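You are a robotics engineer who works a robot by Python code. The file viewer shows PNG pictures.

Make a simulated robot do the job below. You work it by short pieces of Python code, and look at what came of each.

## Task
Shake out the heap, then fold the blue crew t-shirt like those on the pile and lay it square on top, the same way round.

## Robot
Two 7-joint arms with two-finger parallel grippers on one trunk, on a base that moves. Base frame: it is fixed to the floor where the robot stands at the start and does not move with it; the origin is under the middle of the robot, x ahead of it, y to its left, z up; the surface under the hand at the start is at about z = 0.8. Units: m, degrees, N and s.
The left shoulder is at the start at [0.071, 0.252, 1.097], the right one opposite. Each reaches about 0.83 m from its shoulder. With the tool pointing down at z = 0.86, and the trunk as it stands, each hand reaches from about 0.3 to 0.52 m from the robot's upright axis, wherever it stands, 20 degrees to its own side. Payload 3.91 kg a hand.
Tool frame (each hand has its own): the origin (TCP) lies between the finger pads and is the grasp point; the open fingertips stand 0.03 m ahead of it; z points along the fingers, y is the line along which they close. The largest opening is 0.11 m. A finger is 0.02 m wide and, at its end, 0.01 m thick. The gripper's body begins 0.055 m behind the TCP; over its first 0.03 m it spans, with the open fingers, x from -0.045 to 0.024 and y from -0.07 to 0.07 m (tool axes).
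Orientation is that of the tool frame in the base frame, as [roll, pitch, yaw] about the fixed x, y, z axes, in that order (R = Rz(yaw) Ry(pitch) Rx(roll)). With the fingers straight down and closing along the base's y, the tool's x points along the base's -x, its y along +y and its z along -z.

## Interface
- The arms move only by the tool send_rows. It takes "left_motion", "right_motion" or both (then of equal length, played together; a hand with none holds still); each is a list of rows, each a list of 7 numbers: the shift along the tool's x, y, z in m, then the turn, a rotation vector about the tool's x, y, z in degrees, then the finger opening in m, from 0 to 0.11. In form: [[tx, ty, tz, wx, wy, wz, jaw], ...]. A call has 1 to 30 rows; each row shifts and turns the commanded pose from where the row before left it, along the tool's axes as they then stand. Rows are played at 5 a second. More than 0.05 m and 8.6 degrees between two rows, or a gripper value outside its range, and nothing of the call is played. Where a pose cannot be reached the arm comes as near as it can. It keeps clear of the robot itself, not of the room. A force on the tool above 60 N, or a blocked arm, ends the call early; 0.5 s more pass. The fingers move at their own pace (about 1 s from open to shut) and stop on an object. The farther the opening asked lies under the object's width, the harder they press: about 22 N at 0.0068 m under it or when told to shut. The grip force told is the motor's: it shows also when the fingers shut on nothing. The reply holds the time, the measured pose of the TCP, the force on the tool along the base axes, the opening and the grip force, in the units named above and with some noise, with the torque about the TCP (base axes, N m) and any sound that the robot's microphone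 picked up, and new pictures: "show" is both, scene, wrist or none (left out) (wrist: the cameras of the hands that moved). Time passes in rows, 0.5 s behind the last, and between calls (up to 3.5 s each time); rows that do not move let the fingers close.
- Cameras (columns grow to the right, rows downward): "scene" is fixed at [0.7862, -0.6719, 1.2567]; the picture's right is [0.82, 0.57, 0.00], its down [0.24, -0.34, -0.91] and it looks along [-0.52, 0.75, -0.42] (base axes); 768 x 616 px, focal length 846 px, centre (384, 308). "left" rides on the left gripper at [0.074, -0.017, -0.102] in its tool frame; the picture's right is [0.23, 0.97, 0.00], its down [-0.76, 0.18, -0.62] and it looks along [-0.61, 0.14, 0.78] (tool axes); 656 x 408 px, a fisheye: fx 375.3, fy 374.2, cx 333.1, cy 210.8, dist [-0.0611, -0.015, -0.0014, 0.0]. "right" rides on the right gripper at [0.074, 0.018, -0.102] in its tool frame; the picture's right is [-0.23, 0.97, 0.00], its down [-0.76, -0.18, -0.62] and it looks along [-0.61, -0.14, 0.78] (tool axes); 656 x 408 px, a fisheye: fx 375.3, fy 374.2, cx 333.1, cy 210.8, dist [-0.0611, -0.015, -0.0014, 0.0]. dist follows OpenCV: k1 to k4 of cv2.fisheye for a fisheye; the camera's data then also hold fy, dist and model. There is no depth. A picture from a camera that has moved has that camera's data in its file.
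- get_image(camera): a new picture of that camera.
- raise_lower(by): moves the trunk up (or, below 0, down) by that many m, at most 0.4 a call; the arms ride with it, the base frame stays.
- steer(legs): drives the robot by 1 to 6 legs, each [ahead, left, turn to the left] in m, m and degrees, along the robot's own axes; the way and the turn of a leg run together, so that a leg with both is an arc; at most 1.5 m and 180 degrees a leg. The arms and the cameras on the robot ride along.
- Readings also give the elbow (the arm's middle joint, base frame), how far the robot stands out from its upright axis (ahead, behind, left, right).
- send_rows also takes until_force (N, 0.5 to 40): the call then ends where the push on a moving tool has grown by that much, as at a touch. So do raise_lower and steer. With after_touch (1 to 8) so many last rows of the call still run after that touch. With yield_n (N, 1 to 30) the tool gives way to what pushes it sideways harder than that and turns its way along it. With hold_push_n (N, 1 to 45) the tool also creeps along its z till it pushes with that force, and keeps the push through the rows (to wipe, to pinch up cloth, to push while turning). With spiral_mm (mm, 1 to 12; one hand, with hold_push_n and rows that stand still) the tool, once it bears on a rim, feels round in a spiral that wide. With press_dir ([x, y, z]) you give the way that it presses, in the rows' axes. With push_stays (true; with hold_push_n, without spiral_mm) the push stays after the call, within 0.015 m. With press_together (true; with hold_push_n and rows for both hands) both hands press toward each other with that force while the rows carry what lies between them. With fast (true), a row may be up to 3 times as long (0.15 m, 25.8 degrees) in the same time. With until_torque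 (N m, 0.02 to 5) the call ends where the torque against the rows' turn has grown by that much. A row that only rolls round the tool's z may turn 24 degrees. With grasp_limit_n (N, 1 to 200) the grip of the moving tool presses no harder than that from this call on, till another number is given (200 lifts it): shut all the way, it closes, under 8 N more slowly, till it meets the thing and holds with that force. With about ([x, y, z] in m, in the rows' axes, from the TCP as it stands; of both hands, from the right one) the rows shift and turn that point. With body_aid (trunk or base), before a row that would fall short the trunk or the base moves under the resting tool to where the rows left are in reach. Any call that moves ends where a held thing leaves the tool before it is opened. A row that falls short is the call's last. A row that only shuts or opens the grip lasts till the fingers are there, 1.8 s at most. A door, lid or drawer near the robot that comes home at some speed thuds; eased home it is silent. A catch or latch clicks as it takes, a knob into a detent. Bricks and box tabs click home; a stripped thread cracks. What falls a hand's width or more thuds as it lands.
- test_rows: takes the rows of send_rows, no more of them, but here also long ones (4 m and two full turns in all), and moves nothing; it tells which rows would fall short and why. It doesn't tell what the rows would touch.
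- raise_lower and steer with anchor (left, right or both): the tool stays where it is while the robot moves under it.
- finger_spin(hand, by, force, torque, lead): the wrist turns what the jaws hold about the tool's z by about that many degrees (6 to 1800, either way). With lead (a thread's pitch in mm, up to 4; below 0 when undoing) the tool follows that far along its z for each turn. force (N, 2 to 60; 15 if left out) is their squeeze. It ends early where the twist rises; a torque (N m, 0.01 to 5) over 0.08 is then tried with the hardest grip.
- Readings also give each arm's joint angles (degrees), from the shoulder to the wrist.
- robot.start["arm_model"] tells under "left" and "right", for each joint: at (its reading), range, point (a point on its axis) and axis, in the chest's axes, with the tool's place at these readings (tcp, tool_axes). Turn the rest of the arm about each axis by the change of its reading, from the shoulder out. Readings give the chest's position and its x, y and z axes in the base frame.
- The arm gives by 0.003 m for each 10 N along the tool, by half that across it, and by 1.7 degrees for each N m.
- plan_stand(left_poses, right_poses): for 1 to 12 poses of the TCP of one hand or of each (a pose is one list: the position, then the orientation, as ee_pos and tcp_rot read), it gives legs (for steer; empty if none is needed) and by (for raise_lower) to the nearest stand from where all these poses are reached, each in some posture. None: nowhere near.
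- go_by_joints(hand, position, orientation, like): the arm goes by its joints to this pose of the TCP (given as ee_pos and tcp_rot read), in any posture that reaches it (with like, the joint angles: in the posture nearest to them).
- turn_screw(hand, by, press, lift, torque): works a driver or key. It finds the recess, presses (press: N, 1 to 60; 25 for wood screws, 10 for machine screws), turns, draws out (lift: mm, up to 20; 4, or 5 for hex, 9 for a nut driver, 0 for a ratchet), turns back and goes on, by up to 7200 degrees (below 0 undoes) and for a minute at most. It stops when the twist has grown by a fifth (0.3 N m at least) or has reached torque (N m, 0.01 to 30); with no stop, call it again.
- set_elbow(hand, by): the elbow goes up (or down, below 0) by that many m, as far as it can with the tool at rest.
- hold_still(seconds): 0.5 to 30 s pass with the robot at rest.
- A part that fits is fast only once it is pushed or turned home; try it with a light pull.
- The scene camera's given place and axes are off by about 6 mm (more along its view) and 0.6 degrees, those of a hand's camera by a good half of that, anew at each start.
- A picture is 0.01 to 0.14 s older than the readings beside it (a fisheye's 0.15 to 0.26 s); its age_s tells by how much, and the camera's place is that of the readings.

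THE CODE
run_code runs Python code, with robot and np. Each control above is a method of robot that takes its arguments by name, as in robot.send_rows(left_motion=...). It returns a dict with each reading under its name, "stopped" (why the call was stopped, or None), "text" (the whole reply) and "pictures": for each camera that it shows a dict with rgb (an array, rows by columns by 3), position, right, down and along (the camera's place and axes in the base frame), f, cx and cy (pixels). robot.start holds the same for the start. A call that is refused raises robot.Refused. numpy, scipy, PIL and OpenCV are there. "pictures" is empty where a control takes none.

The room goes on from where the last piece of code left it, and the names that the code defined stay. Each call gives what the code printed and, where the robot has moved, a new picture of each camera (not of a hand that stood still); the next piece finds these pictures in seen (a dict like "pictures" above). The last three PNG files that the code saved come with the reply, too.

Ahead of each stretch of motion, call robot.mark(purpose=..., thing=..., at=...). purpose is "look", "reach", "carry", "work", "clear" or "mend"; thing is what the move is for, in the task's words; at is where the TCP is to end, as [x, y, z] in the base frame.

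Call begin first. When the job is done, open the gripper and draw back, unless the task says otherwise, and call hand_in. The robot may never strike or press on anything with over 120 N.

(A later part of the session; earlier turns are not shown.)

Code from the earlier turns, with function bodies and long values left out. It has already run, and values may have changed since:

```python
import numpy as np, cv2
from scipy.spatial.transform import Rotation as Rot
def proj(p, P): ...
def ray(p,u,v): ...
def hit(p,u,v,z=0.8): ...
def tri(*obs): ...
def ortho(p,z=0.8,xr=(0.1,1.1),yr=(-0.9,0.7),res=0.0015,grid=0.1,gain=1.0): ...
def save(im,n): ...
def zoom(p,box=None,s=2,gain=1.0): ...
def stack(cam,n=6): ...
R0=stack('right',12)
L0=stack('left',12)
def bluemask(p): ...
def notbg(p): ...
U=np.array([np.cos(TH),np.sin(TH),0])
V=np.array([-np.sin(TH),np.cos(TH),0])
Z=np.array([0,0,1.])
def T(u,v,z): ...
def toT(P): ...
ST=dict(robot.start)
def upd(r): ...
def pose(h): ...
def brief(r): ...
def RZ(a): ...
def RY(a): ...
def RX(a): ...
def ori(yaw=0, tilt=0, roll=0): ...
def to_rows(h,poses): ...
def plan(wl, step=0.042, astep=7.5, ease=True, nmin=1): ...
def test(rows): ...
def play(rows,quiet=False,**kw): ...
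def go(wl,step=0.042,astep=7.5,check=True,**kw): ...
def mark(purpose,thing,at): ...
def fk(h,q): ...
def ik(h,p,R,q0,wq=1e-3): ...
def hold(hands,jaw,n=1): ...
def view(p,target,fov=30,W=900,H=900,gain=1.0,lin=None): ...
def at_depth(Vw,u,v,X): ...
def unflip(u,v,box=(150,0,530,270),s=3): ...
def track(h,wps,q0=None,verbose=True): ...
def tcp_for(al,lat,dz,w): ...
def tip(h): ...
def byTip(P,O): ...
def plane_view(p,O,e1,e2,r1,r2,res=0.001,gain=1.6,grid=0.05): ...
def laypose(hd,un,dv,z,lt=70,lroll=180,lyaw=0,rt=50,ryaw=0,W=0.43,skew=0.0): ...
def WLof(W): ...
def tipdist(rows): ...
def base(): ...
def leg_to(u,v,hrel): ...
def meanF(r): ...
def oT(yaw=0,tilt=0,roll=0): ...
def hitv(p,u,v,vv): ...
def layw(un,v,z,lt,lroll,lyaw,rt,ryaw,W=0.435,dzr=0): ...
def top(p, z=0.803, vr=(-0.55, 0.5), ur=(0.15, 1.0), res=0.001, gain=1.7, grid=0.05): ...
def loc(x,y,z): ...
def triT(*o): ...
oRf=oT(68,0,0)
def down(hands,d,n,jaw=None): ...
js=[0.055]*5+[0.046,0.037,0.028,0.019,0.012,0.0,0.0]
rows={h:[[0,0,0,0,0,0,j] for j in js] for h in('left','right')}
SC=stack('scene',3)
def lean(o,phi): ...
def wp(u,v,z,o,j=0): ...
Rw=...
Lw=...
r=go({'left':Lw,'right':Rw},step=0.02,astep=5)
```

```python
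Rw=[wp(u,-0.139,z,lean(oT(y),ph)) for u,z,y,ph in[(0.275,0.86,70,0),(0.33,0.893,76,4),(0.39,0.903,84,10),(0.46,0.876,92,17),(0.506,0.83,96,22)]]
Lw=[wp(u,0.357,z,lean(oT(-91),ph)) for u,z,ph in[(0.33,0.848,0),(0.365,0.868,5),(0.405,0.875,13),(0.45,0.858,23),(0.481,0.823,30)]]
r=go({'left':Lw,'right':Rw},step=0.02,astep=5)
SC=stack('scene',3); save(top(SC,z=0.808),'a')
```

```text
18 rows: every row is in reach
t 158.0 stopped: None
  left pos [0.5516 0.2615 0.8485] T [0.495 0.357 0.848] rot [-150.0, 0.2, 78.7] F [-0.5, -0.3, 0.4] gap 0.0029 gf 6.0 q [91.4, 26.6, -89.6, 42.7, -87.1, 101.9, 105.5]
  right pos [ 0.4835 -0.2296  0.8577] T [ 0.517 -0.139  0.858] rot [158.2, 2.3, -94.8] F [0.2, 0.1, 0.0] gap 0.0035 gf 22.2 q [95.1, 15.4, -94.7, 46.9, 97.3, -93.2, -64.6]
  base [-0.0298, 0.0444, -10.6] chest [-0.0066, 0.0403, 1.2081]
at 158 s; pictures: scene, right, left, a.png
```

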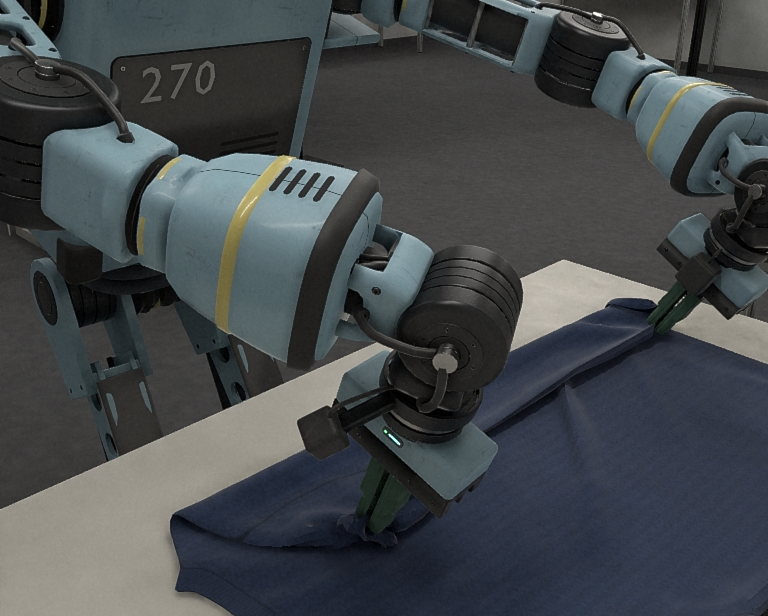

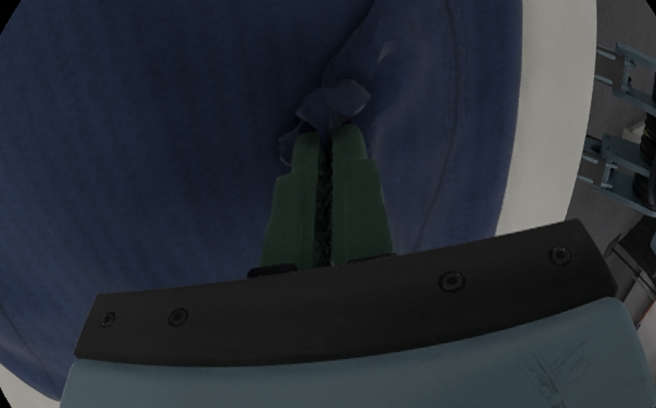

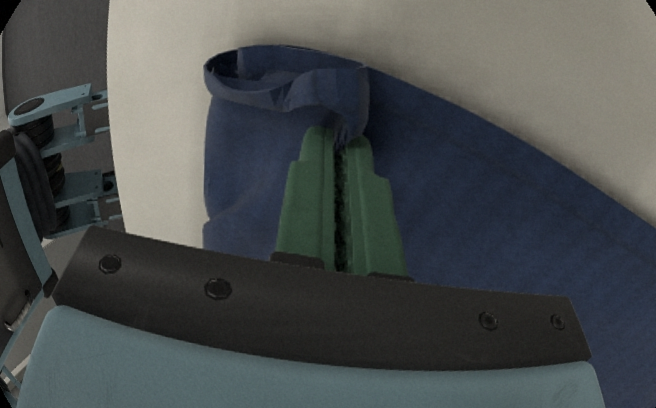

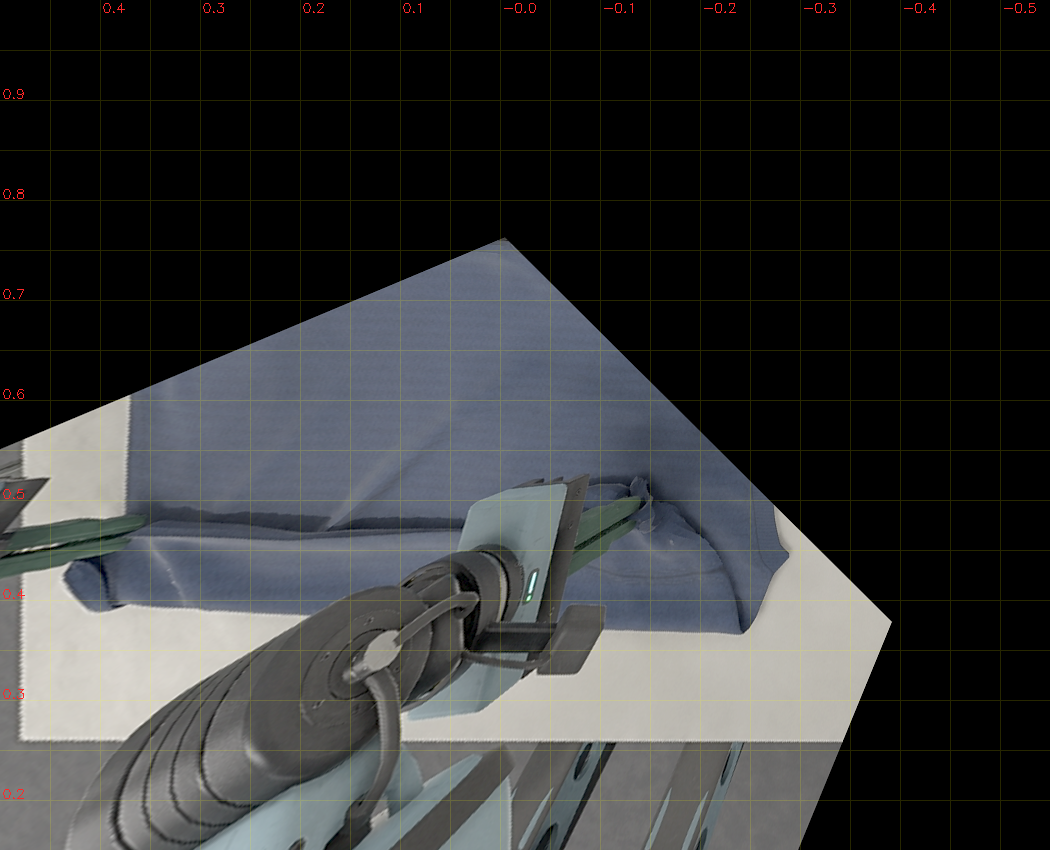

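```python
L=stack('left',4); R=stack('right',4)
def hT(p,u,v,z): return np.round(toT(hit(p,u,v,z)),3)
for z in(0.806,0.812,0.818):
    print(z,'R',hT(R,523,20,z),hT(R,500,200,z),'L',hT(L,205,130,z),hT(L,204,240,z),'S',hT(SC,172,517,z),hT(SC,290,455,z),hT(SC,520,351,z),hT(SC,600,313,z))
print('table edge R',hT(R,597,20,0.8),hT(R,577,180,0.8),'L',hT(L,108,30,0.8),hT(L,118,200,0.8))
print('collar',hT(SC,176,589,0.804))
save(zoom(L,(180,20,420,180),4,2.0),'a'); save(zoom(SC,(160,470,440,616),4,2.0),'b')
```

```text
0.806 R [ 0.369 -0.181  0.806] [ 0.376 -0.048  0.806] L [0.389 0.326 0.806] [0.389 0.235 0.806] S [ 0.368 -0.244  0.806] [ 0.367 -0.117  0.806] [0.39  0.203 0.806] [0.399 0.359 0.806]
0.812 R [ 0.376 -0.182  0.812] [ 0.383 -0.055  0.812] L [0.395 0.33  0.812] [0.395 0.244 0.812] S [ 0.375 -0.248  0.812] [ 0.374 -0.123  0.812] [0.397 0.193 0.812] [0.405 0.347 0.812]
0.818 R [ 0.383 -0.183  0.818] [ 0.39  -0.061  0.818] L [0.402 0.335 0.818] [0.402 0.252 0.818] S [ 0.382 -0.251  0.818] [ 0.381 -0.128  0.818] [0.404 0.184 0.818] [0.412 0.336 0.818]
table edge R [ 0.254 -0.185  0.8  ] [ 0.249 -0.02   0.8  ] L [0.249 0.369 0.8  ] [0.249 0.191 0.8  ]
collar [ 0.44  -0.286  0.804]
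at 158 s; pictures: a.png, b.png
```

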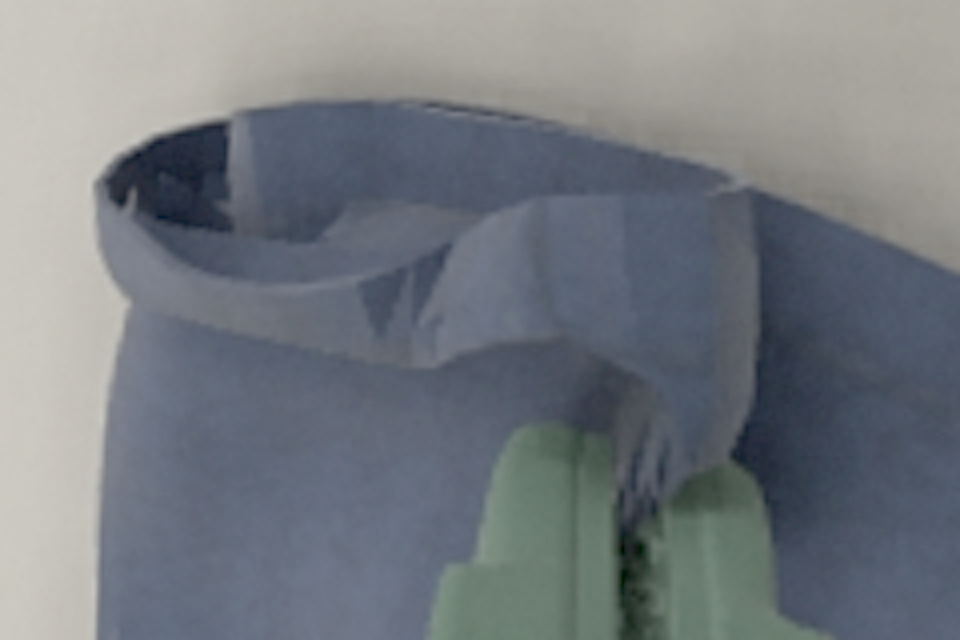

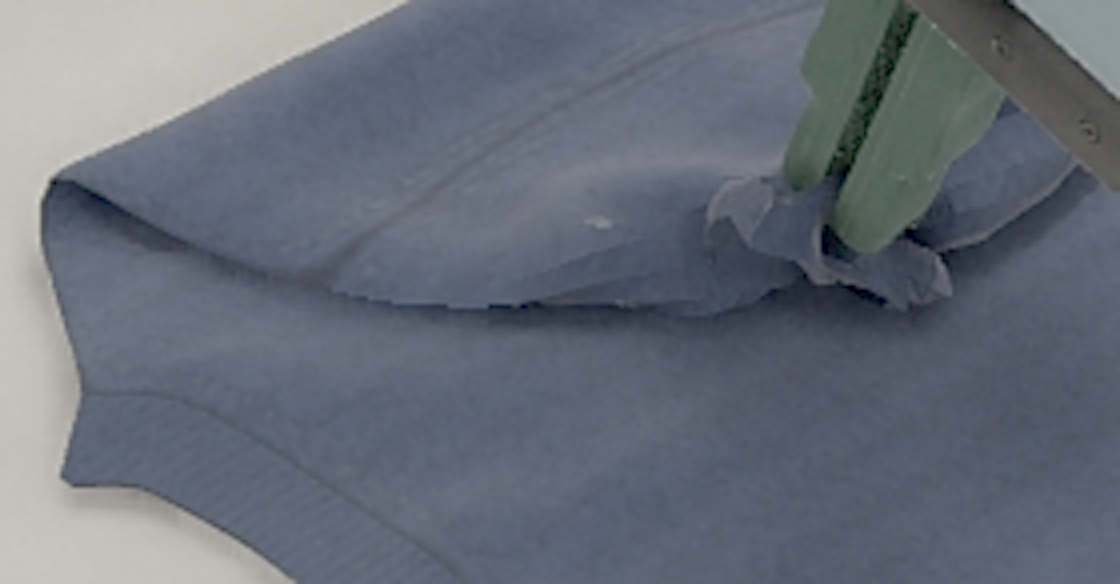

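```python
oLe=lean(oT(-91),30); oRe=lean(oT(96),20)
r=go({'left':[wp(0.489,0.358,0.817,oLe)],'right':[wp(0.515,-0.139,0.823,oRe)]},step=0.01,quiet=True)
mark('clear','t-shirt: let go of the near side',T(0.55,-0.14,0.93))
r=play({h:[[0,0,-0.002,0,0,0,0.026]] for h in('left','right')},quiet=True)
r=go({'left':[wp(0.512,0.358,0.845,oLe,0.026),wp(0.53,0.355,0.90,lean(oT(-91),15),0.04),wp(0.555,0.35,1.03,oT(-90),0.055)],
      'right':[wp(0.532,-0.139,0.855,lean(oT(96),15),0.026),wp(0.545,-0.15,0.91,lean(oT(94),5),0.04),wp(0.555,-0.22,1.03,oT(90),0.055)]},step=0.035)
mark('reach','far side of the t-shirt',T(0.77,-0.17,0.83))
r=upd(robot.steer(legs=[leg_to(0.115,0.06,0)])); brief(r)
r=upd(robot.raise_lower(by=-0.06)); brief(r)
L=stack('left',6); R=stack('right',6); SC=stack('scene',4)
a=top(L,z=0.805,vr=(0.0,0.45),ur=(0.3,0.9),res=0.0008); b=top(R,z=0.805,vr=(-0.35,0.1),ur=(0.3,0.9),res=0.0008); save(np.hstack([a,b]),'a')
```

```text
3 rows: every row is in reach
9 rows: every row is in reach
t 162.2 stopped: None
  left pos [0.6085 0.2438 1.061 ] T [0.554 0.35  1.061] rot [179.9, -0.2, 79.6] F [0.2, -0.3, 0.0] gap 0.0538 gf 0.2 q [110.0, 40.1, -82.5, 71.5, -92.1, 97.8, 121.3]
  right pos [ 0.5053 -0.3164  1.0601] T [ 0.554 -0.22   1.06 ] rot [-179.9, 0.0, -100.3] F [0.3, 0.4, -0.1] gap 0.0554 gf 0.0 q [114.2, 35.4, -90.1, 72.6, 93.0, -93.9, -52.9]
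  base [-0.0298, 0.0443, -10.6] chest [-0.0072, 0.0403, 1.2088]
t 164.2 stopped: None
  left pos [0.7601 0.2405 1.0613] T [0.704 0.374 1.061] rot [179.9, 0.2, 79.7] F [0.0, -0.2, 0.1] gap 0.0538 gf 0.1 q [109.9, 40.3, -82.4, 71.6, -91.9, 97.7, 121.2]
  right pos [ 0.659  -0.3202  1.0604] T [ 0.706 -0.196  1.06 ] rot [-179.9, 0.0, -100.1] F [0.3, 0.1, -0.2] gap 0.0554 gf 0.1 q [114.2, 35.3, -90.1, 72.5, 93.0, -93.9, -52.8]
  base [0.1251, 0.0383, -10.4] chest [0.1453, 0.0352, 1.2091]
t 165.5 stopped: None
  left pos [0.7607 0.2407 1.0024] T [0.705 0.374 1.002] rot [179.8, 0.2, 79.7] F [0.4, 0.2, -1.1] gap 0.0538 gf 0.0 q [108.6, 41.8, -66.1, 78.4, -100.0, 106.3, 123.9]
  right pos [ 0.6594 -0.3201  1.0012] T [ 0.706 -0.196  1.001] rot [-179.7, 0.0, -100.0] F [0.4, 0.1, -0.1] gap 0.0554 gf 0.1 q [101.9, 33.1, -54.4, 79.5, 71.0, -113.4, -51.9]
  base [0.1253, 0.0383, -10.4] chest [0.1675, 0.0311, 1.1448]
at 166 s; pictures: scene, right, left, a.png
```

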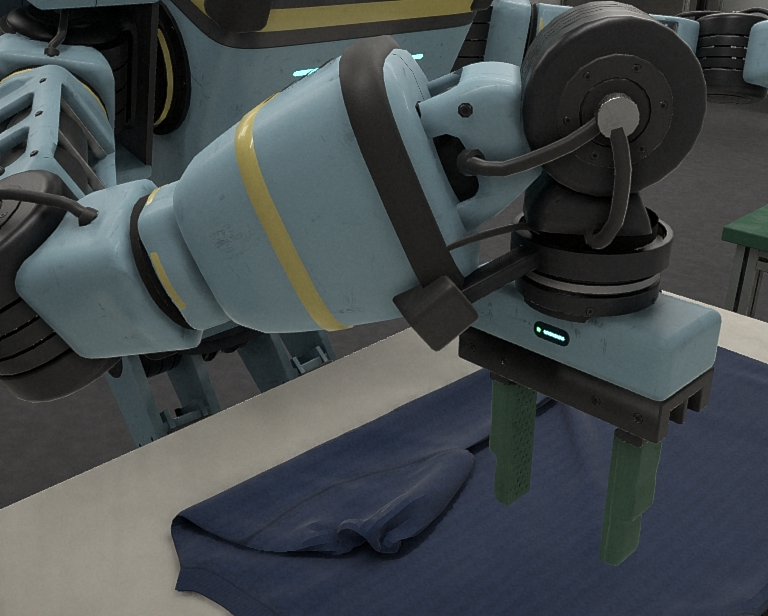

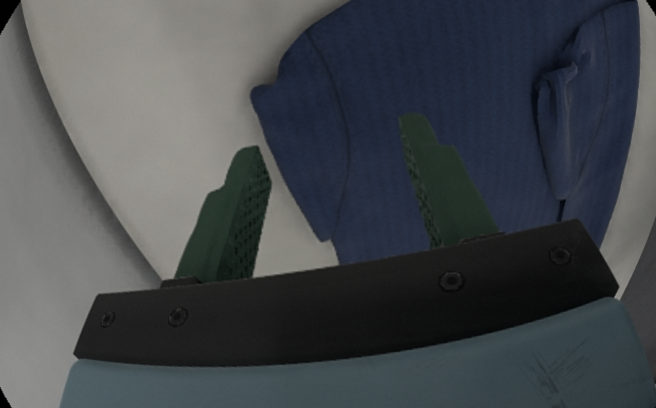

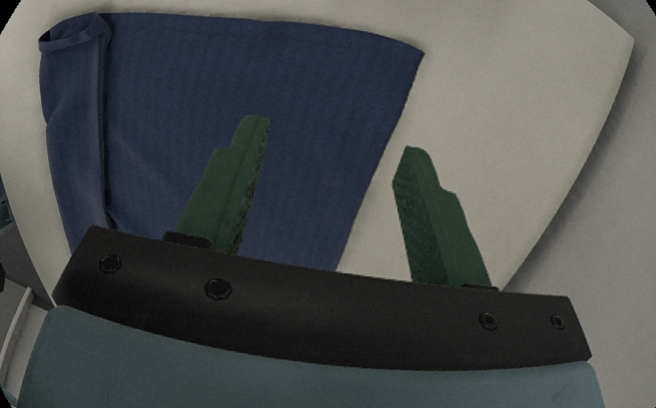

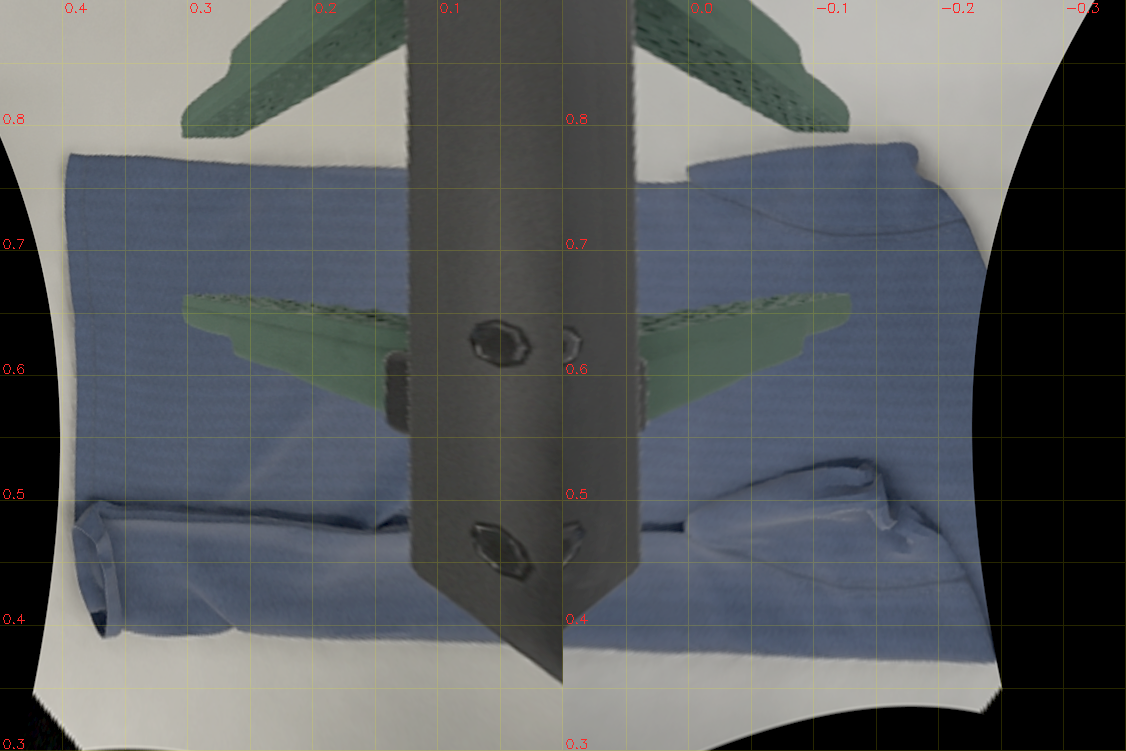

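```python
oLf=oT(-91); oRf=oT(93)
gL=T(0.774,0.378,0); gR=T(0.780,-0.15,0)
r=go({'left':[(gL+Z*0.90,oLf,0.048)],'right':[(gR+Z*0.90,oRf,0.048)]},step=0.035)
L=stack('left',4); R=stack('right',4)
a=top(L,z=0.805,vr=(0.25,0.45),ur=(0.65,0.87),res=0.0004); b=top(R,z=0.807,vr=(-0.25,-0.03),ur=(0.65,0.87),res=0.0004); save(np.hstack([a,b]),'a')
```

```text
6 rows: every row is in reach
t 167.2 stopped: None
  left pos [0.8294 0.2316 0.8987] T [0.774 0.378 0.899] rot [-179.8, -0.1, 78.4] F [0.1, -0.1, 0.1] gap 0.0477 gf 0.1 q [106.1, 29.9, -74.4, 51.5, -103.7, 92.2, 108.7]
  right pos [ 0.7391 -0.2889  0.8991] T [ 0.779 -0.151  0.899] rot [179.9, -0.2, -97.5] F [0.2, 0.1, -0.4] gap 0.0477 gf 0.1 q [103.6, 18.7, -67.4, 50.5, 68.4, -95.7, -64.6]
  base [0.1253, 0.0383, -10.4] chest [0.1679, 0.0309, 1.1435]
at 167 s; pictures: scene, right, left, a.png
```

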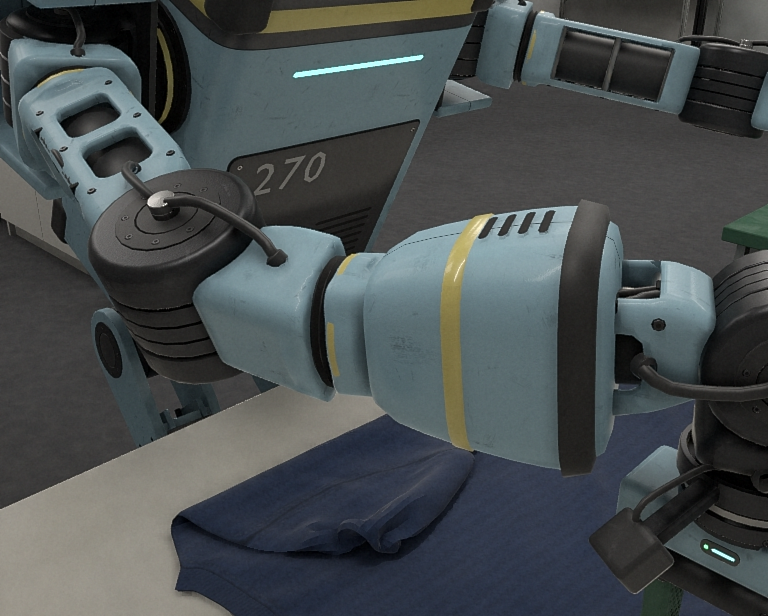

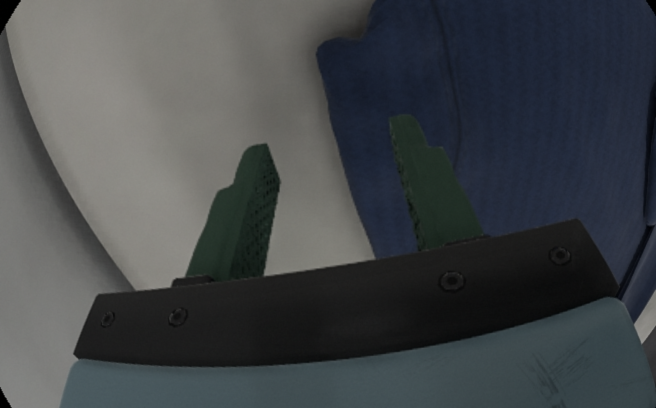

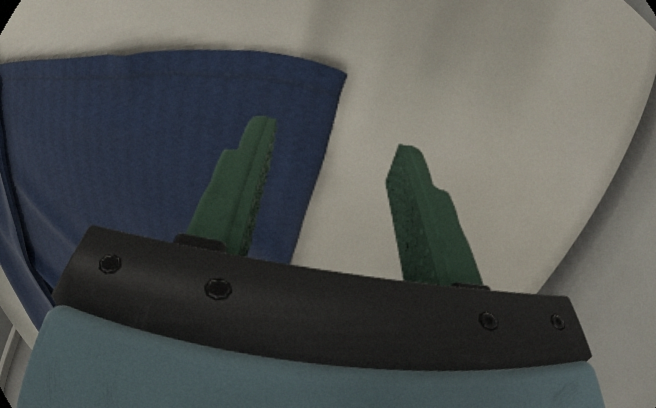

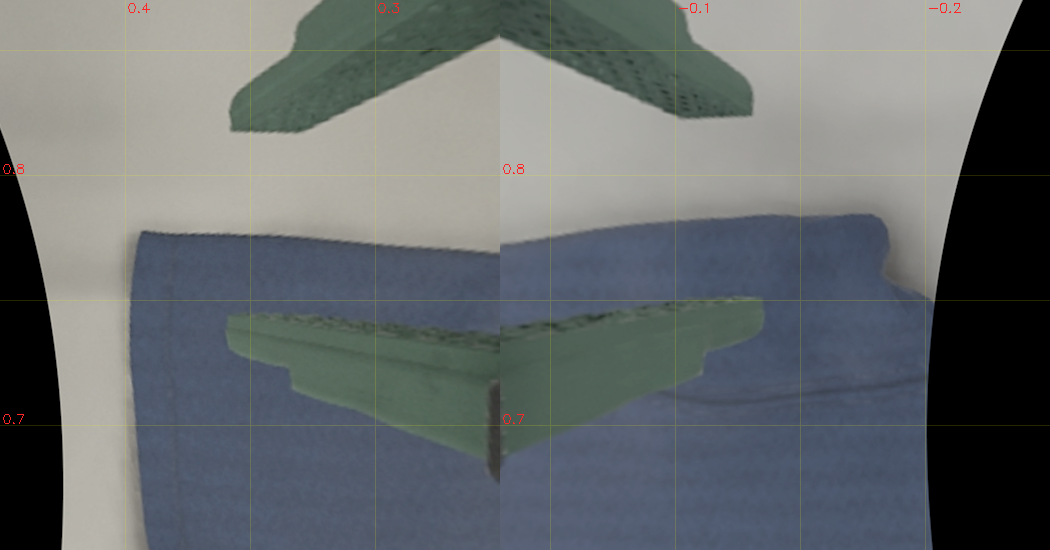

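```python
oRf=oT(91)
gL=T(0.776,0.379,0); gR=T(0.782,-0.16,0)
r=go({'left':[(gL+Z*0.843,oLf,0.048)],'right':[(gR+Z*0.842,oRf,0.048)]},step=0.025,quiet=True)
r=play(down(('left','right'),0.02,7),until_force=3)
def pinch(dirs,w,n0=4,steps=5,N=6,**kw):
    # dirs: {hand: base-frame vector by which the TCP shifts in all while the jaws close}
    rows={}
    for h,d in dirs.items():
        dt=pose(h)[1].inv().apply(d)/steps; dt[2]=0
        js=list(np.linspace(w,0.012,steps)[1:])+[0.0]
        rows[h]=[[0,0,0,0,0,0,float(w)]]*n0+[[*map(float,dt),0,0,0,float(j)] for j in js]+[[0,0,0,0,0,0,0.0]]
    return play(rows,hold_push_n=N,**kw)
r=pinch({'left':-0.02*U,'right':-0.02*U},0.048)
```

```text
4 rows: every row is in reach
t 169.9 stopped: stopped in row 4 (right hand): the force on the tool changed by as much as was asked; the commanded pose now lies on the row's line, as far along as the tool got
  left pos [0.8316 0.2328 0.8362] T [0.776 0.379 0.836] rot [179.9, 0.2, 78.9] F [-0.1, -0.4, 0.2] gap 0.0477 gf 0.1 q [101.1, 27.8, -75.1, 46.4, -105.0, 85.4, 106.6]
  right pos [ 0.7407 -0.2972  0.8359] T [ 0.782 -0.159  0.836] rot [179.7, 0.0, -99.3] F [0.2, -0.2, 1.5] gap 0.0477 gf 0.0 q [98.9, 16.7, -67.5, 43.9, 66.0, -89.2, -67.0]
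  base [0.1253, 0.0383, -10.4] chest [0.1677, 0.031, 1.1434]
t 172.2 stopped: None
  left pos [0.8132 0.2364 0.8353] T [0.757 0.379 0.835] rot [179.6, 0.1, 78.9] F [1.3, -0.9, 6.5] gap 0.0035 gf 6.7 q [99.5, 32.5, -75.0, 56.0, -105.2, 85.8, 111.2]
  right pos [ 0.7219 -0.2943  0.8345] T [ 0.763 -0.159  0.834] rot [-179.8, 0.3, -99.2] F [1.6, -0.6, 6.9] gap 0.0038 gf 5.3 q [96.3, 21.4, -66.9, 54.7, 65.8, -90.4, -62.0]
  base [0.1254, 0.0383, -10.4] chest [0.1672, 0.031, 1.1437]
at 172 s; pictures: scene, right, left
```

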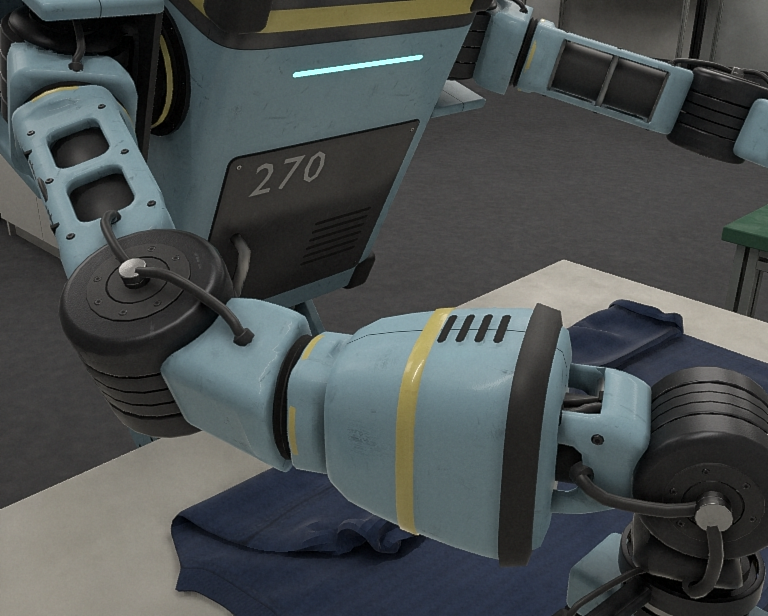

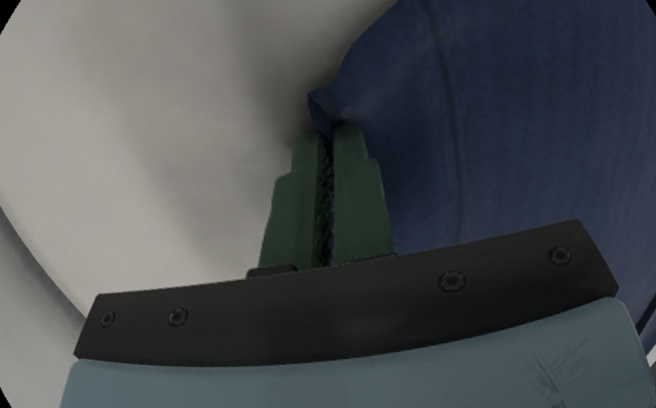

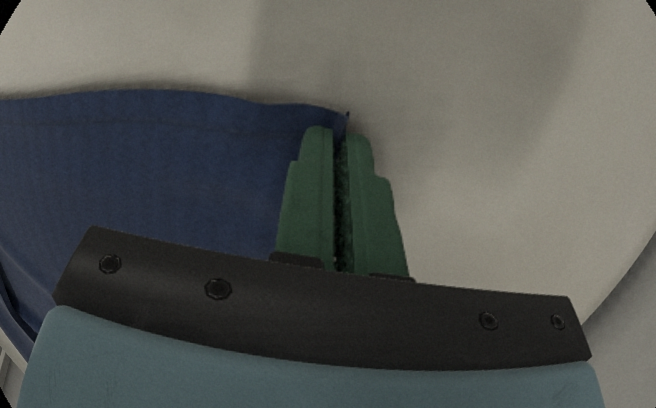

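```python
print(toT(ST['left_elbow']),toT(ST['right_elbow']))
Rw=[wp(u,-0.161,z,lean(oT(y),ph)) for u,z,y,ph in[(0.745,0.845,91,0),(0.70,0.882,91,-5),(0.645,0.893,90,-12),(0.585,0.872,89,-20),(0.541,0.832,88,-27)]]
Lw=[wp(u,0.38,z,lean(oT(-91),ph)) for u,z,ph in[(0.744,0.835,0),(0.712,0.862,-5),(0.67,0.87,-13),(0.627,0.854,-23),(0.595,0.822,-30)]]
for h,w in(('left',Lw),('right',Rw)): track(h,[(a,b) for a,b,c in w])
mark('work','t-shirt: fold the far side onto the back',Rw[-1][0])
r=go({'left':Lw[:4],'right':Rw[:4]},step=0.02,astep=5,quiet=True)
print(toT(ST['left_elbow']),toT(ST['right_elbow']),r['stopped'],r['left_finger_gap'],r['right_finger_gap'])
if not r['stopped'] and min(ST['left_elbow'][2],ST['right_elbow'][2])>0.95:
    r=go({'left':Lw[4:],'right':Rw[4:]},step=0.02,astep=5)
    print(toT(ST['left_elbow']),toT(ST['right_elbow']))
```

```text
[0.4625 0.4672 1.0531] [ 0.4816 -0.2869  1.0331]
left [0.8  0.24 0.86] [ 101.   36.  -74.   63. -104.   90.  114.] 0.0 elbow [0.53 0.39 1.06]
left [0.77 0.25 0.89] [ 100.   45.  -73.   82. -105.   89.  123.] 0.0 elbow [0.51 0.44 1.07]
left [0.72 0.25 0.9 ] [  97.   55.  -72.  101. -110.   84.  133.] 0.0 elbow [0.48 0.49 1.07]
left [0.67 0.26 0.88] [  91.   65.  -73.  119. -121.   75.  143.] 0.0 elbow [0.43 0.53 1.07]
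left [0.64 0.27 0.85] [  83.   71.  -76.  127. -137.   67.  153.] 0.0 elbow [0.4  0.55 1.06]
right [ 0.7  -0.29  0.88] [ 98.  26. -66.  65.  68. -96. -57.] 0.0 elbow [ 0.41 -0.39  1.04]
right [ 0.66 -0.28  0.91] [ 96.  35. -63.  87.  68. -99. -46.] 0.0 elbow [ 0.38 -0.43  1.04]
right [ 0.6  -0.27  0.92] [ 92.  43. -62. 108.  65. -98. -34.] 0.0 elbow [ 0.34 -0.47  1.04]
right [ 0.54 -0.26  0.9 ] [ 84.  51. -63. 127.  56. -95. -22.] 0.0 elbow [ 0.29 -0.5   1.02]
right [ 0.49 -0.25  0.86] [ 75.  56. -68. 138.  39. -90. -14.] 0.0 elbow [ 0.25 -0.51  1.  ]
14 rows: every row is in reach
[0.3274 0.603  1.066 ] [ 0.3783 -0.4327  1.02  ] None 0.0032 0.0026
5 rows: every row is in reach
t 177.0 stopped: None
  left pos [0.6386 0.2692 0.848 ] T [0.58  0.38  0.848] rot [149.8, -0.6, 78.7] F [0.9, 0.1, -0.2] gap 0.0032 gf 5.3 q [81.2, 70.6, -74.0, 127.6, -137.0, 67.5, 152.5]
  right pos [ 0.4905 -0.2531  0.8581] T [ 0.528 -0.16   0.858] rot [-153.0, 0.8, -102.0] F [0.7, 0.5, -0.4] gap 0.0026 gf 2.2 q [74.6, 55.9, -67.4, 138.0, 38.4, -90.2, -14.0]
  base [0.1253, 0.0383, -10.4] chest [0.1681, 0.031, 1.1433]
[0.2932 0.6182 1.061 ] [ 0.341 -0.451  1.001]
at 177 s; pictures: scene, right, left
```

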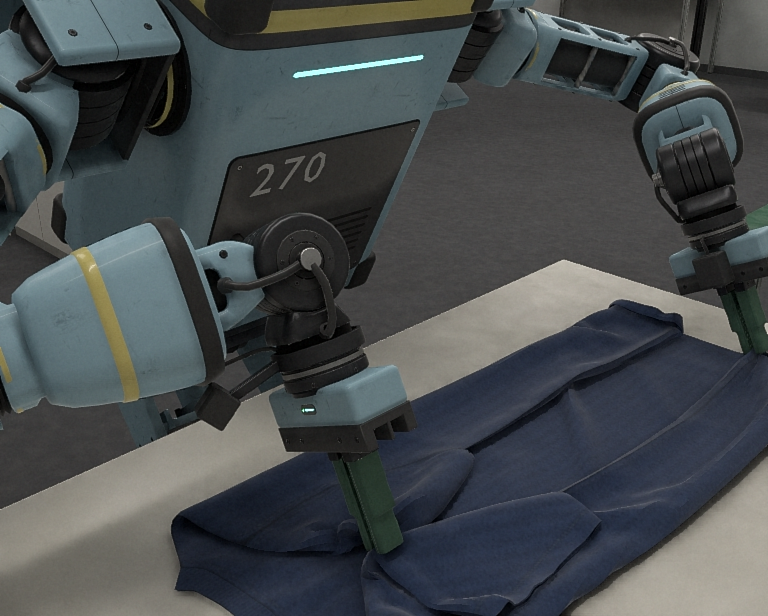

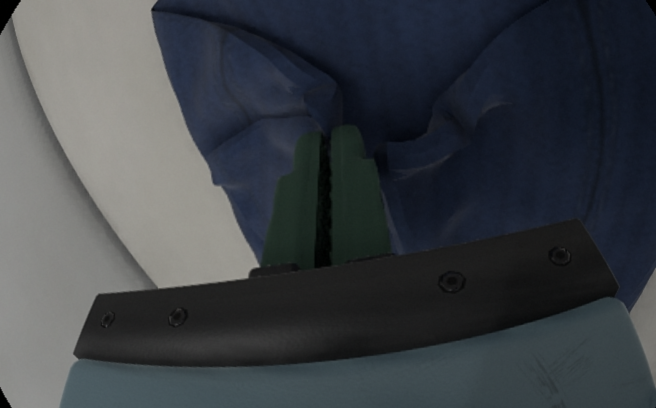

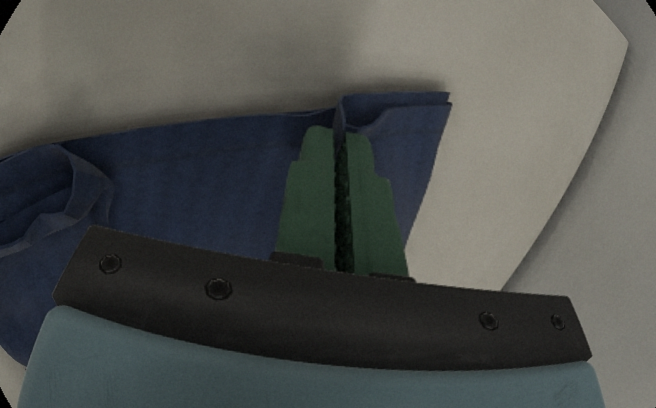

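```python
L=stack('left',4); R=stack('right',4); SC=stack('scene',4)
for z in(0.806,0.812,0.818):
    print(z,'R far',hT(R,152,10,z),hT(R,185,118,z),hT(R,214,183,z),hT(R,260,260,z),'L far',hT(L,450,95,z),hT(L,407,245,z),'S far',hT(SC,565,614,z),hT(SC,690,512,z),hT(SC,766,445,z))
    print('   near S',hT(SC,172,517,z),hT(SC,470,372,z),hT(SC,570,326,z))
a=top(L,z=0.81,vr=(0.1,0.45),ur=(0.3,0.75),res=0.0008); b=top(R,z=0.81,vr=(-0.35,0.05),ur=(0.3,0.75),res=0.0008); save(np.hstack([a,b]),'a')
save(top(SC,z=0.812,ur=(0.25,0.8)),'b')
```

```text
0.806 R far [ 0.652 -0.247  0.806] [ 0.663 -0.17   0.806] [ 0.666 -0.117  0.806] [ 0.661 -0.038  0.806] L far [0.674 0.401 0.806] [0.692 0.282 0.806] S far [ 0.66  -0.103  0.806] [0.668 0.068 0.806] [0.671 0.213 0.806]
   near S [ 0.368 -0.244  0.806] [0.382 0.124 0.806] [0.393 0.3   0.806]
0.812 R far [ 0.643 -0.246  0.812] [ 0.654 -0.173  0.812] [ 0.657 -0.122  0.812] [ 0.652 -0.047  0.812] L far [0.666 0.404 0.812] [0.683 0.291 0.812] S far [ 0.663 -0.109  0.812] [0.671 0.06  0.812] [0.674 0.203 0.812]
   near S [ 0.375 -0.248  0.812] [0.389 0.115 0.812] [0.4   0.289 0.812]
0.818 R far [ 0.635 -0.246  0.818] [ 0.646 -0.176  0.818] [ 0.648 -0.127  0.818] [ 0.643 -0.056  0.818] L far [0.658 0.407 0.818] [0.675 0.299 0.818] S far [ 0.666 -0.114  0.818] [0.674 0.052 0.818] [0.677 0.193 0.818]
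   near S [ 0.382 -0.251  0.818] [0.396 0.107 0.818] [0.407 0.278 0.818]
at 177 s; pictures: a.png, b.png
```

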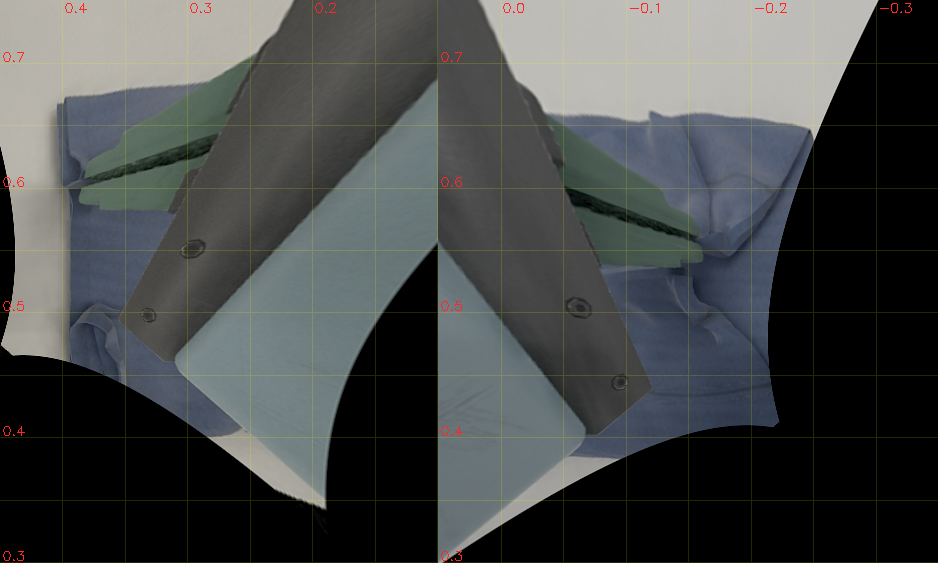

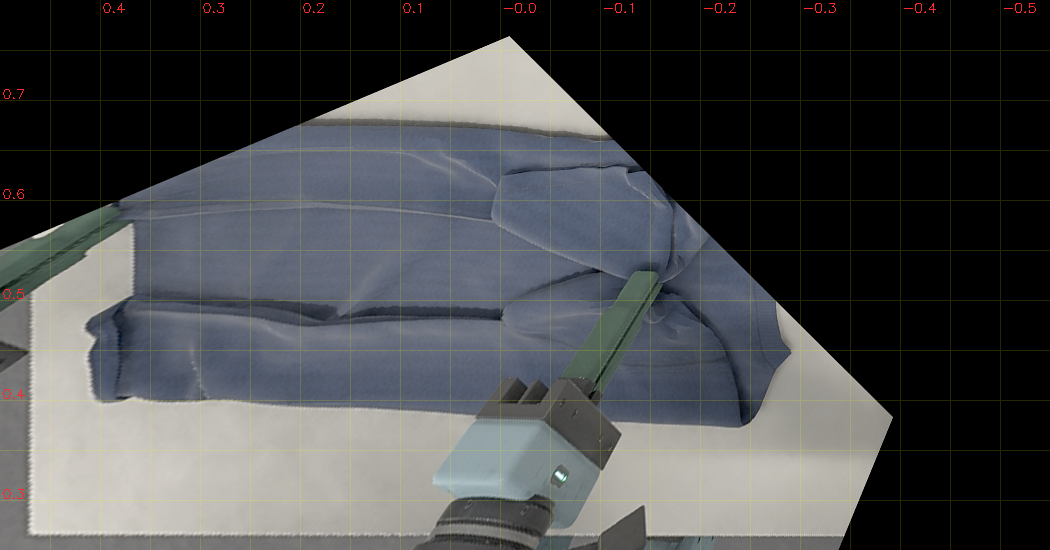

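```python
def campred(h,P,O):
    c=dict(R0 if h=='right' else L0); p0=np.array(robot.start[h+'_ee_pos']); O0=Rot.from_euler('xyz',robot.start[h+'_tcp_rot'],degrees=True); D=O*O0.inv()
    c['position']=P+D.apply(c['position']-p0)
    for k in('right','down','along'): c[k]=D.apply(c[k])
    return c
pile=np.array([T(u,v,0.855) for u,v in[(0.29,-0.555),(0.355,-0.51),(0.5,-0.51),(0.565,-0.555),(0.565,-0.9),(0.29,-0.9)]])
ims=[]
for P,O in[(T(0.44,-0.42,1.14),oT(0)),(T(0.46,-0.36,1.12),Rot.from_rotvec(U*np.radians(-15))*oT(0,-8)),(T(0.45,-0.40,1.12),oT(-75,12)),(T(0.47,-0.40,1.12),Rot.from_rotvec(U*np.radians(-25))*oT(0,-14))]:
    im=R0['rgb'].copy(); cv2.polylines(im,[proj(campred('right',P,O),pile).astype(np.int32)],True,(255,0,0),2); ims.append(im)
    print(ik('right',P,O,np.array([100,60,-70,120,70,-90,40.]),wq=0.02))
save(np.vstack([np.hstack(ims[:2]),np.hstack(ims[2:])]),'a')
```

```text
(array([  55.0376,  102.5458,   -0.2161,  114.0979,  112.956 , -110.3357,   25.2132]), np.float64(0.00011462450279564897), array([ 0.0752, -0.5385,  1.2121]))
(array([ 168.    ,   73.8722, -118.4819,  120.7711,  107.0747, -113.    ,   45.1563]), np.float64(0.02720008449783399), array([ 0.1686, -0.5428,  1.2169]))
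(array([ 45.828 , 114.4755,   0.0092, 123.5065, 108.7669, -96.0981, 104.3777]), np.float64(7.636855485726019e-05), array([ 0.0706, -0.5153,  1.2744]))
(array([ 168.    ,   68.188 , -128.3393,  113.5694,   99.8491, -113.    ,   40.3144]), np.float64(0.05398144356547492), array([ 0.1913, -0.5345,  1.2357]))
at 177 s; pictures: a.png
```

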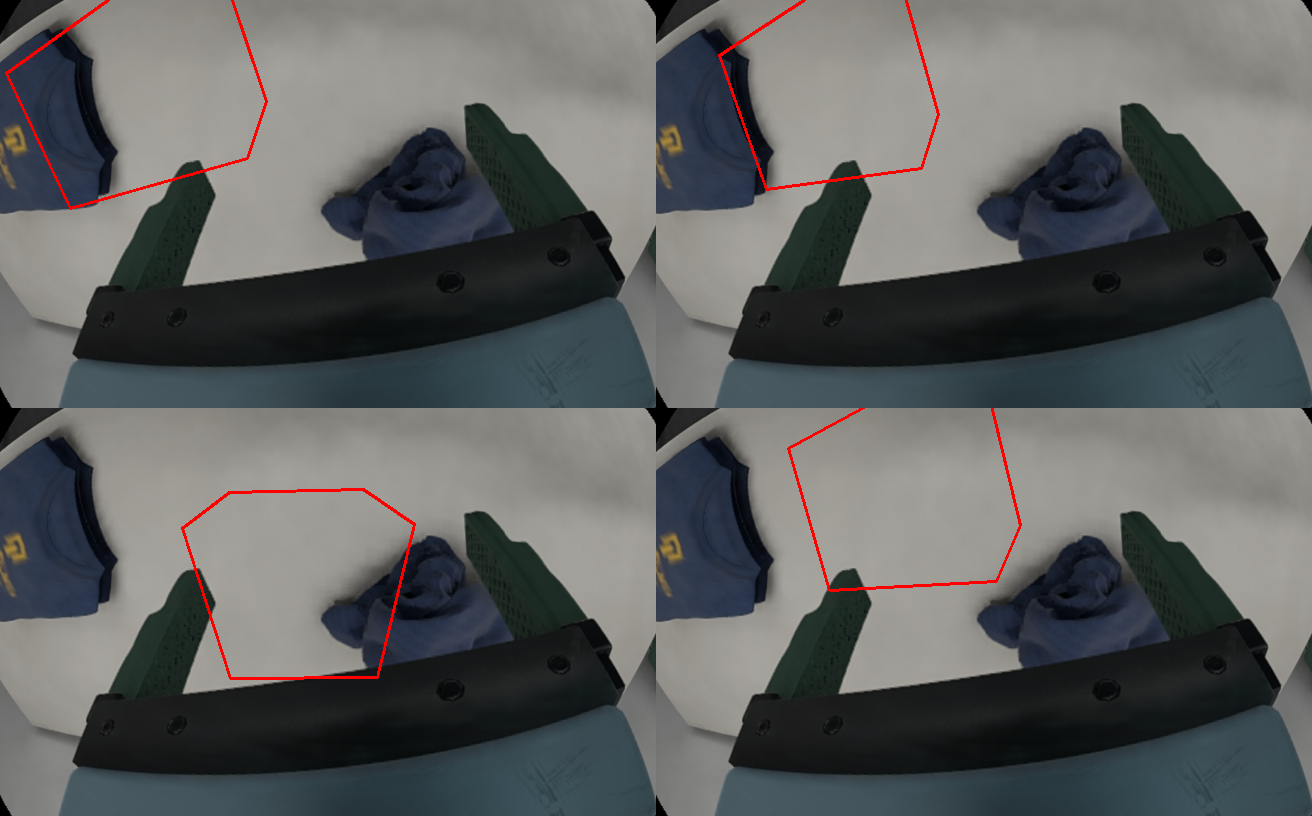

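```python
ims=[]
for P,O in[(T(0.58,-0.40,1.07),oT(-100,22)),(T(0.60,-0.42,1.08),oT(-105,18)),(T(0.56,-0.38,1.06),oT(-60,25)),(T(0.56,-0.45,1.08),oT(-35,10))]:
    im=R0['rgb'].copy(); cv2.polylines(im,[proj(campred('right',P,O),pile).astype(np.int32)],True,(255,0,0),2); ims.append(im)
    w=[(T(0.55,-0.17,0.95),oT(75),0.04),(T(0.58,-0.3,1.03),oT(-5),0.08),(P,O,0.11)]
    track('right',[(a,b) for a,b,c in w]); test(plan({'right':w}))
save(np.vstack([np.hstack(ims[:2]),np.hstack(ims[2:])]),'a')
```

```text
right [ 0.51 -0.27  0.95] [  90.   48.  -55.  120.   80. -110.  -10.] 0.0 elbow [ 0.32 -0.49  1.04]
right [ 0.52 -0.4   1.03] [ 100.   62.  -53.  108.   89. -113.   49.] 0.0 elbow [ 0.26 -0.53  1.1 ]
right [ 0.5  -0.5   1.07] [ 143.   66. -103.  102.   86. -113.  131.] 0.0 elbow [ 0.24 -0.53  1.2 ]
30 rows: every row is in reach
right [ 0.51 -0.27  0.95] [  90.   48.  -55.  120.   80. -110.  -10.] 0.0 elbow [ 0.32 -0.49  1.04]
right [ 0.52 -0.4   1.03] [ 100.   62.  -53.  108.   89. -113.   49.] 0.0 elbow [ 0.26 -0.53  1.1 ]
right [ 0.51 -0.52  1.08] [ 140.   65.  -99.   92.   86. -113.  129.] 0.0 elbow [ 0.24 -0.53  1.2 ]
30 rows: every row is in reach
right [ 0.51 -0.27  0.95] [  90.   48.  -55.  120.   80. -110.  -10.] 0.0 elbow [ 0.32 -0.49  1.04]
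right [ 0.52 -0.4   1.03] [ 100.   62.  -53.  108.   89. -113.   49.] 0.0 elbow [ 0.26 -0.53  1.1 ]
right [ 0.48 -0.47  1.06] [ 111.   74.  -65.  119.   72. -113.   98.] 0.0 elbow [ 0.2  -0.55  1.14]
25 rows: every row is in reach
right [ 0.51 -0.27  0.95] [  90.   48.  -55.  120.   80. -110.  -10.] 0.0 elbow [ 0.32 -0.49  1.04]
right [ 0.52 -0.4   1.03] [ 100.   62.  -53.  108.   89. -113.   49.] 0.0 elbow [ 0.26 -0.53  1.1 ]
right [ 0.47 -0.54  1.08] [ 102.   79.  -49.  102.   84. -111.   55.] 0.0 elbow [ 0.17 -0.55  1.13]
21 rows: every row is in reach
at 177 s; pictures: scene, a.png
```

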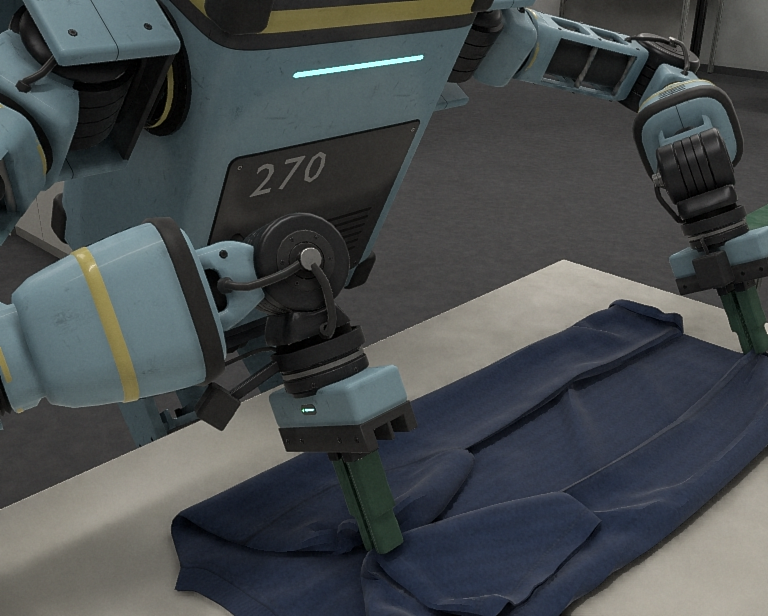

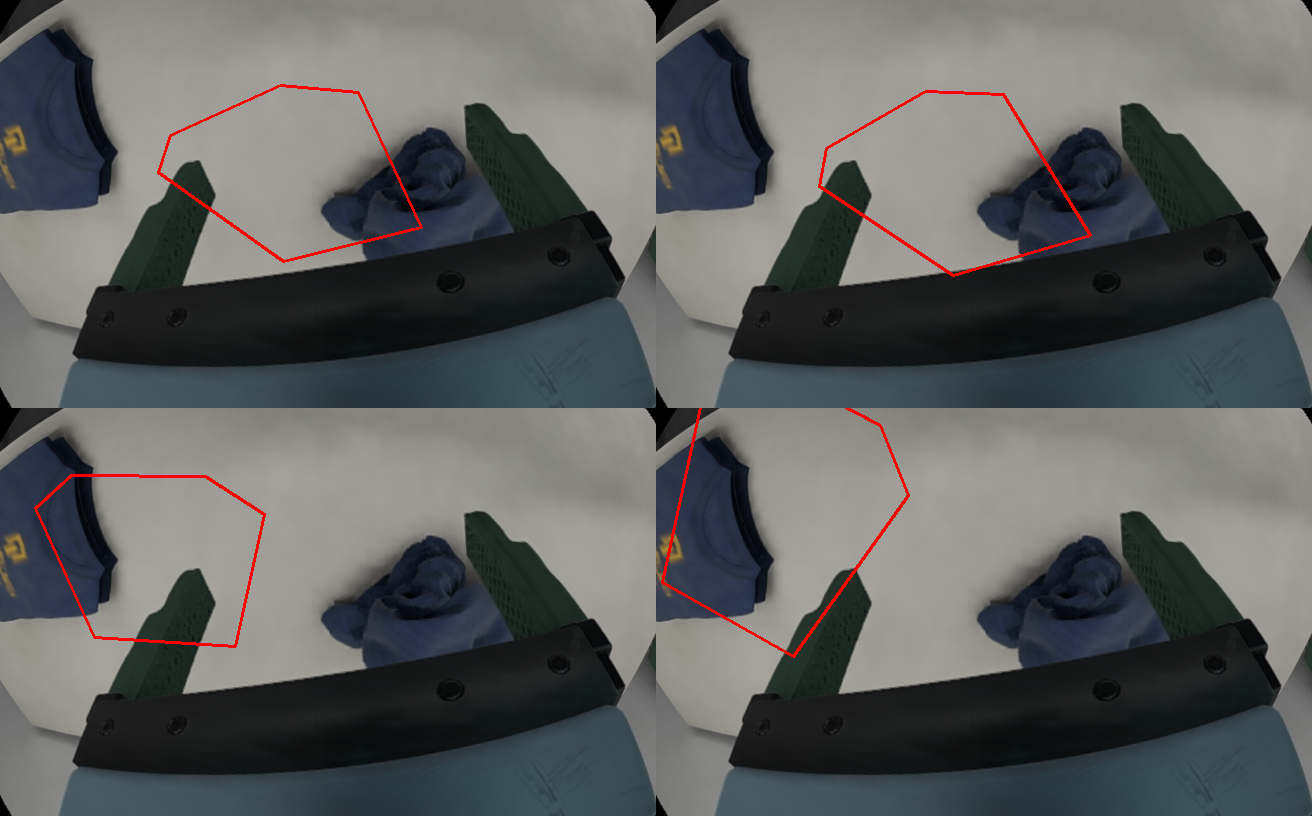

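```python
oLe=lean(oT(-91),-30); oRe=lean(oT(88),-27)
mark('work','t-shirt: fold the far side onto the back',T(0.52,-0.161,0.85))
r=go({'left':[wp(0.587,0.38,0.816,oLe)],'right':[wp(0.535,-0.161,0.827,oRe)]},step=0.01,quiet=True)
mark('clear','t-shirt: let go of the far side',T(0.52,-0.165,0.93))
r=play({h:[[0,0,-0.002,0,0,0,0.024]] for h in('left','right')},quiet=True)
r=go({'left':[wp(0.566,0.38,0.845,oLe,0.024),wp(0.565,0.38,0.885,lean(oT(-88),-20),0.024)],
      'right':[wp(0.524,-0.161,0.858,lean(oT(88),-22),0.024),wp(0.53,-0.17,0.90,lean(oT(84),-12),0.024)]},step=0.03,quiet=True)
mark('look','pile: measure its length and width',T(0.55,-0.46,1.09))
r=go({'left':[(T(0.60,0.35,0.98),oT(-50),0.04),(T(0.63,0.30,1.03),oT(0),0.05)],'right':[(T(0.575,-0.29,1.02),oT(25),0.024),(T(0.55,-0.46,1.09),oT(-42,10),0.024)]})
RP=stack('right',12); L=stack('left',4); SC=stack('scene',4)
save(top(RP,z=0.855,vr=(-0.98,-0.43),ur=(0.2,0.65),res=0.0005),'a'); save(zoom(RP,(0,0,300,280),3.5,1.7),'b'); save(top(SC,z=0.812,ur=(0.25,0.8)),'c')
```

```text
3 rows: every row is in reach
5 rows: every row is in reach
19 rows: left hand would fall short: row 8, 9, 10, 11, 12, 13, 14, 15, 16, 17, 18, 19 (row 8: joint 6, 7 at its end (1 is at the shoulder); short by 0.007 m and 4.0 degrees; another posture of the arm reaches the last pose; with body_aid the robot looks for a place from which the rows are in reach)
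Traceback (most recent call last):
  File "code63", line 10, in <module>
    r=go({'left':[(T(0.60,0.35,0.98),oT(-50),0.04),(T(0.63,0.30,1.03),oT(0),0.05)],'right':[(T(0.575,-0.29,1.02),oT(25),0.024),(T(0.55,-0.46,1.09),oT(-42,10),0.024)]})
  File "code6", line 63, in go
    if check and not test(rows): raise RuntimeError('not in reach')
                                 ^^^^^^^^^^^^^^^^^^^^^^^^^^^^^^^^^^
RuntimeError: not in reach
at 180 s; pictures: scene, right, left
```

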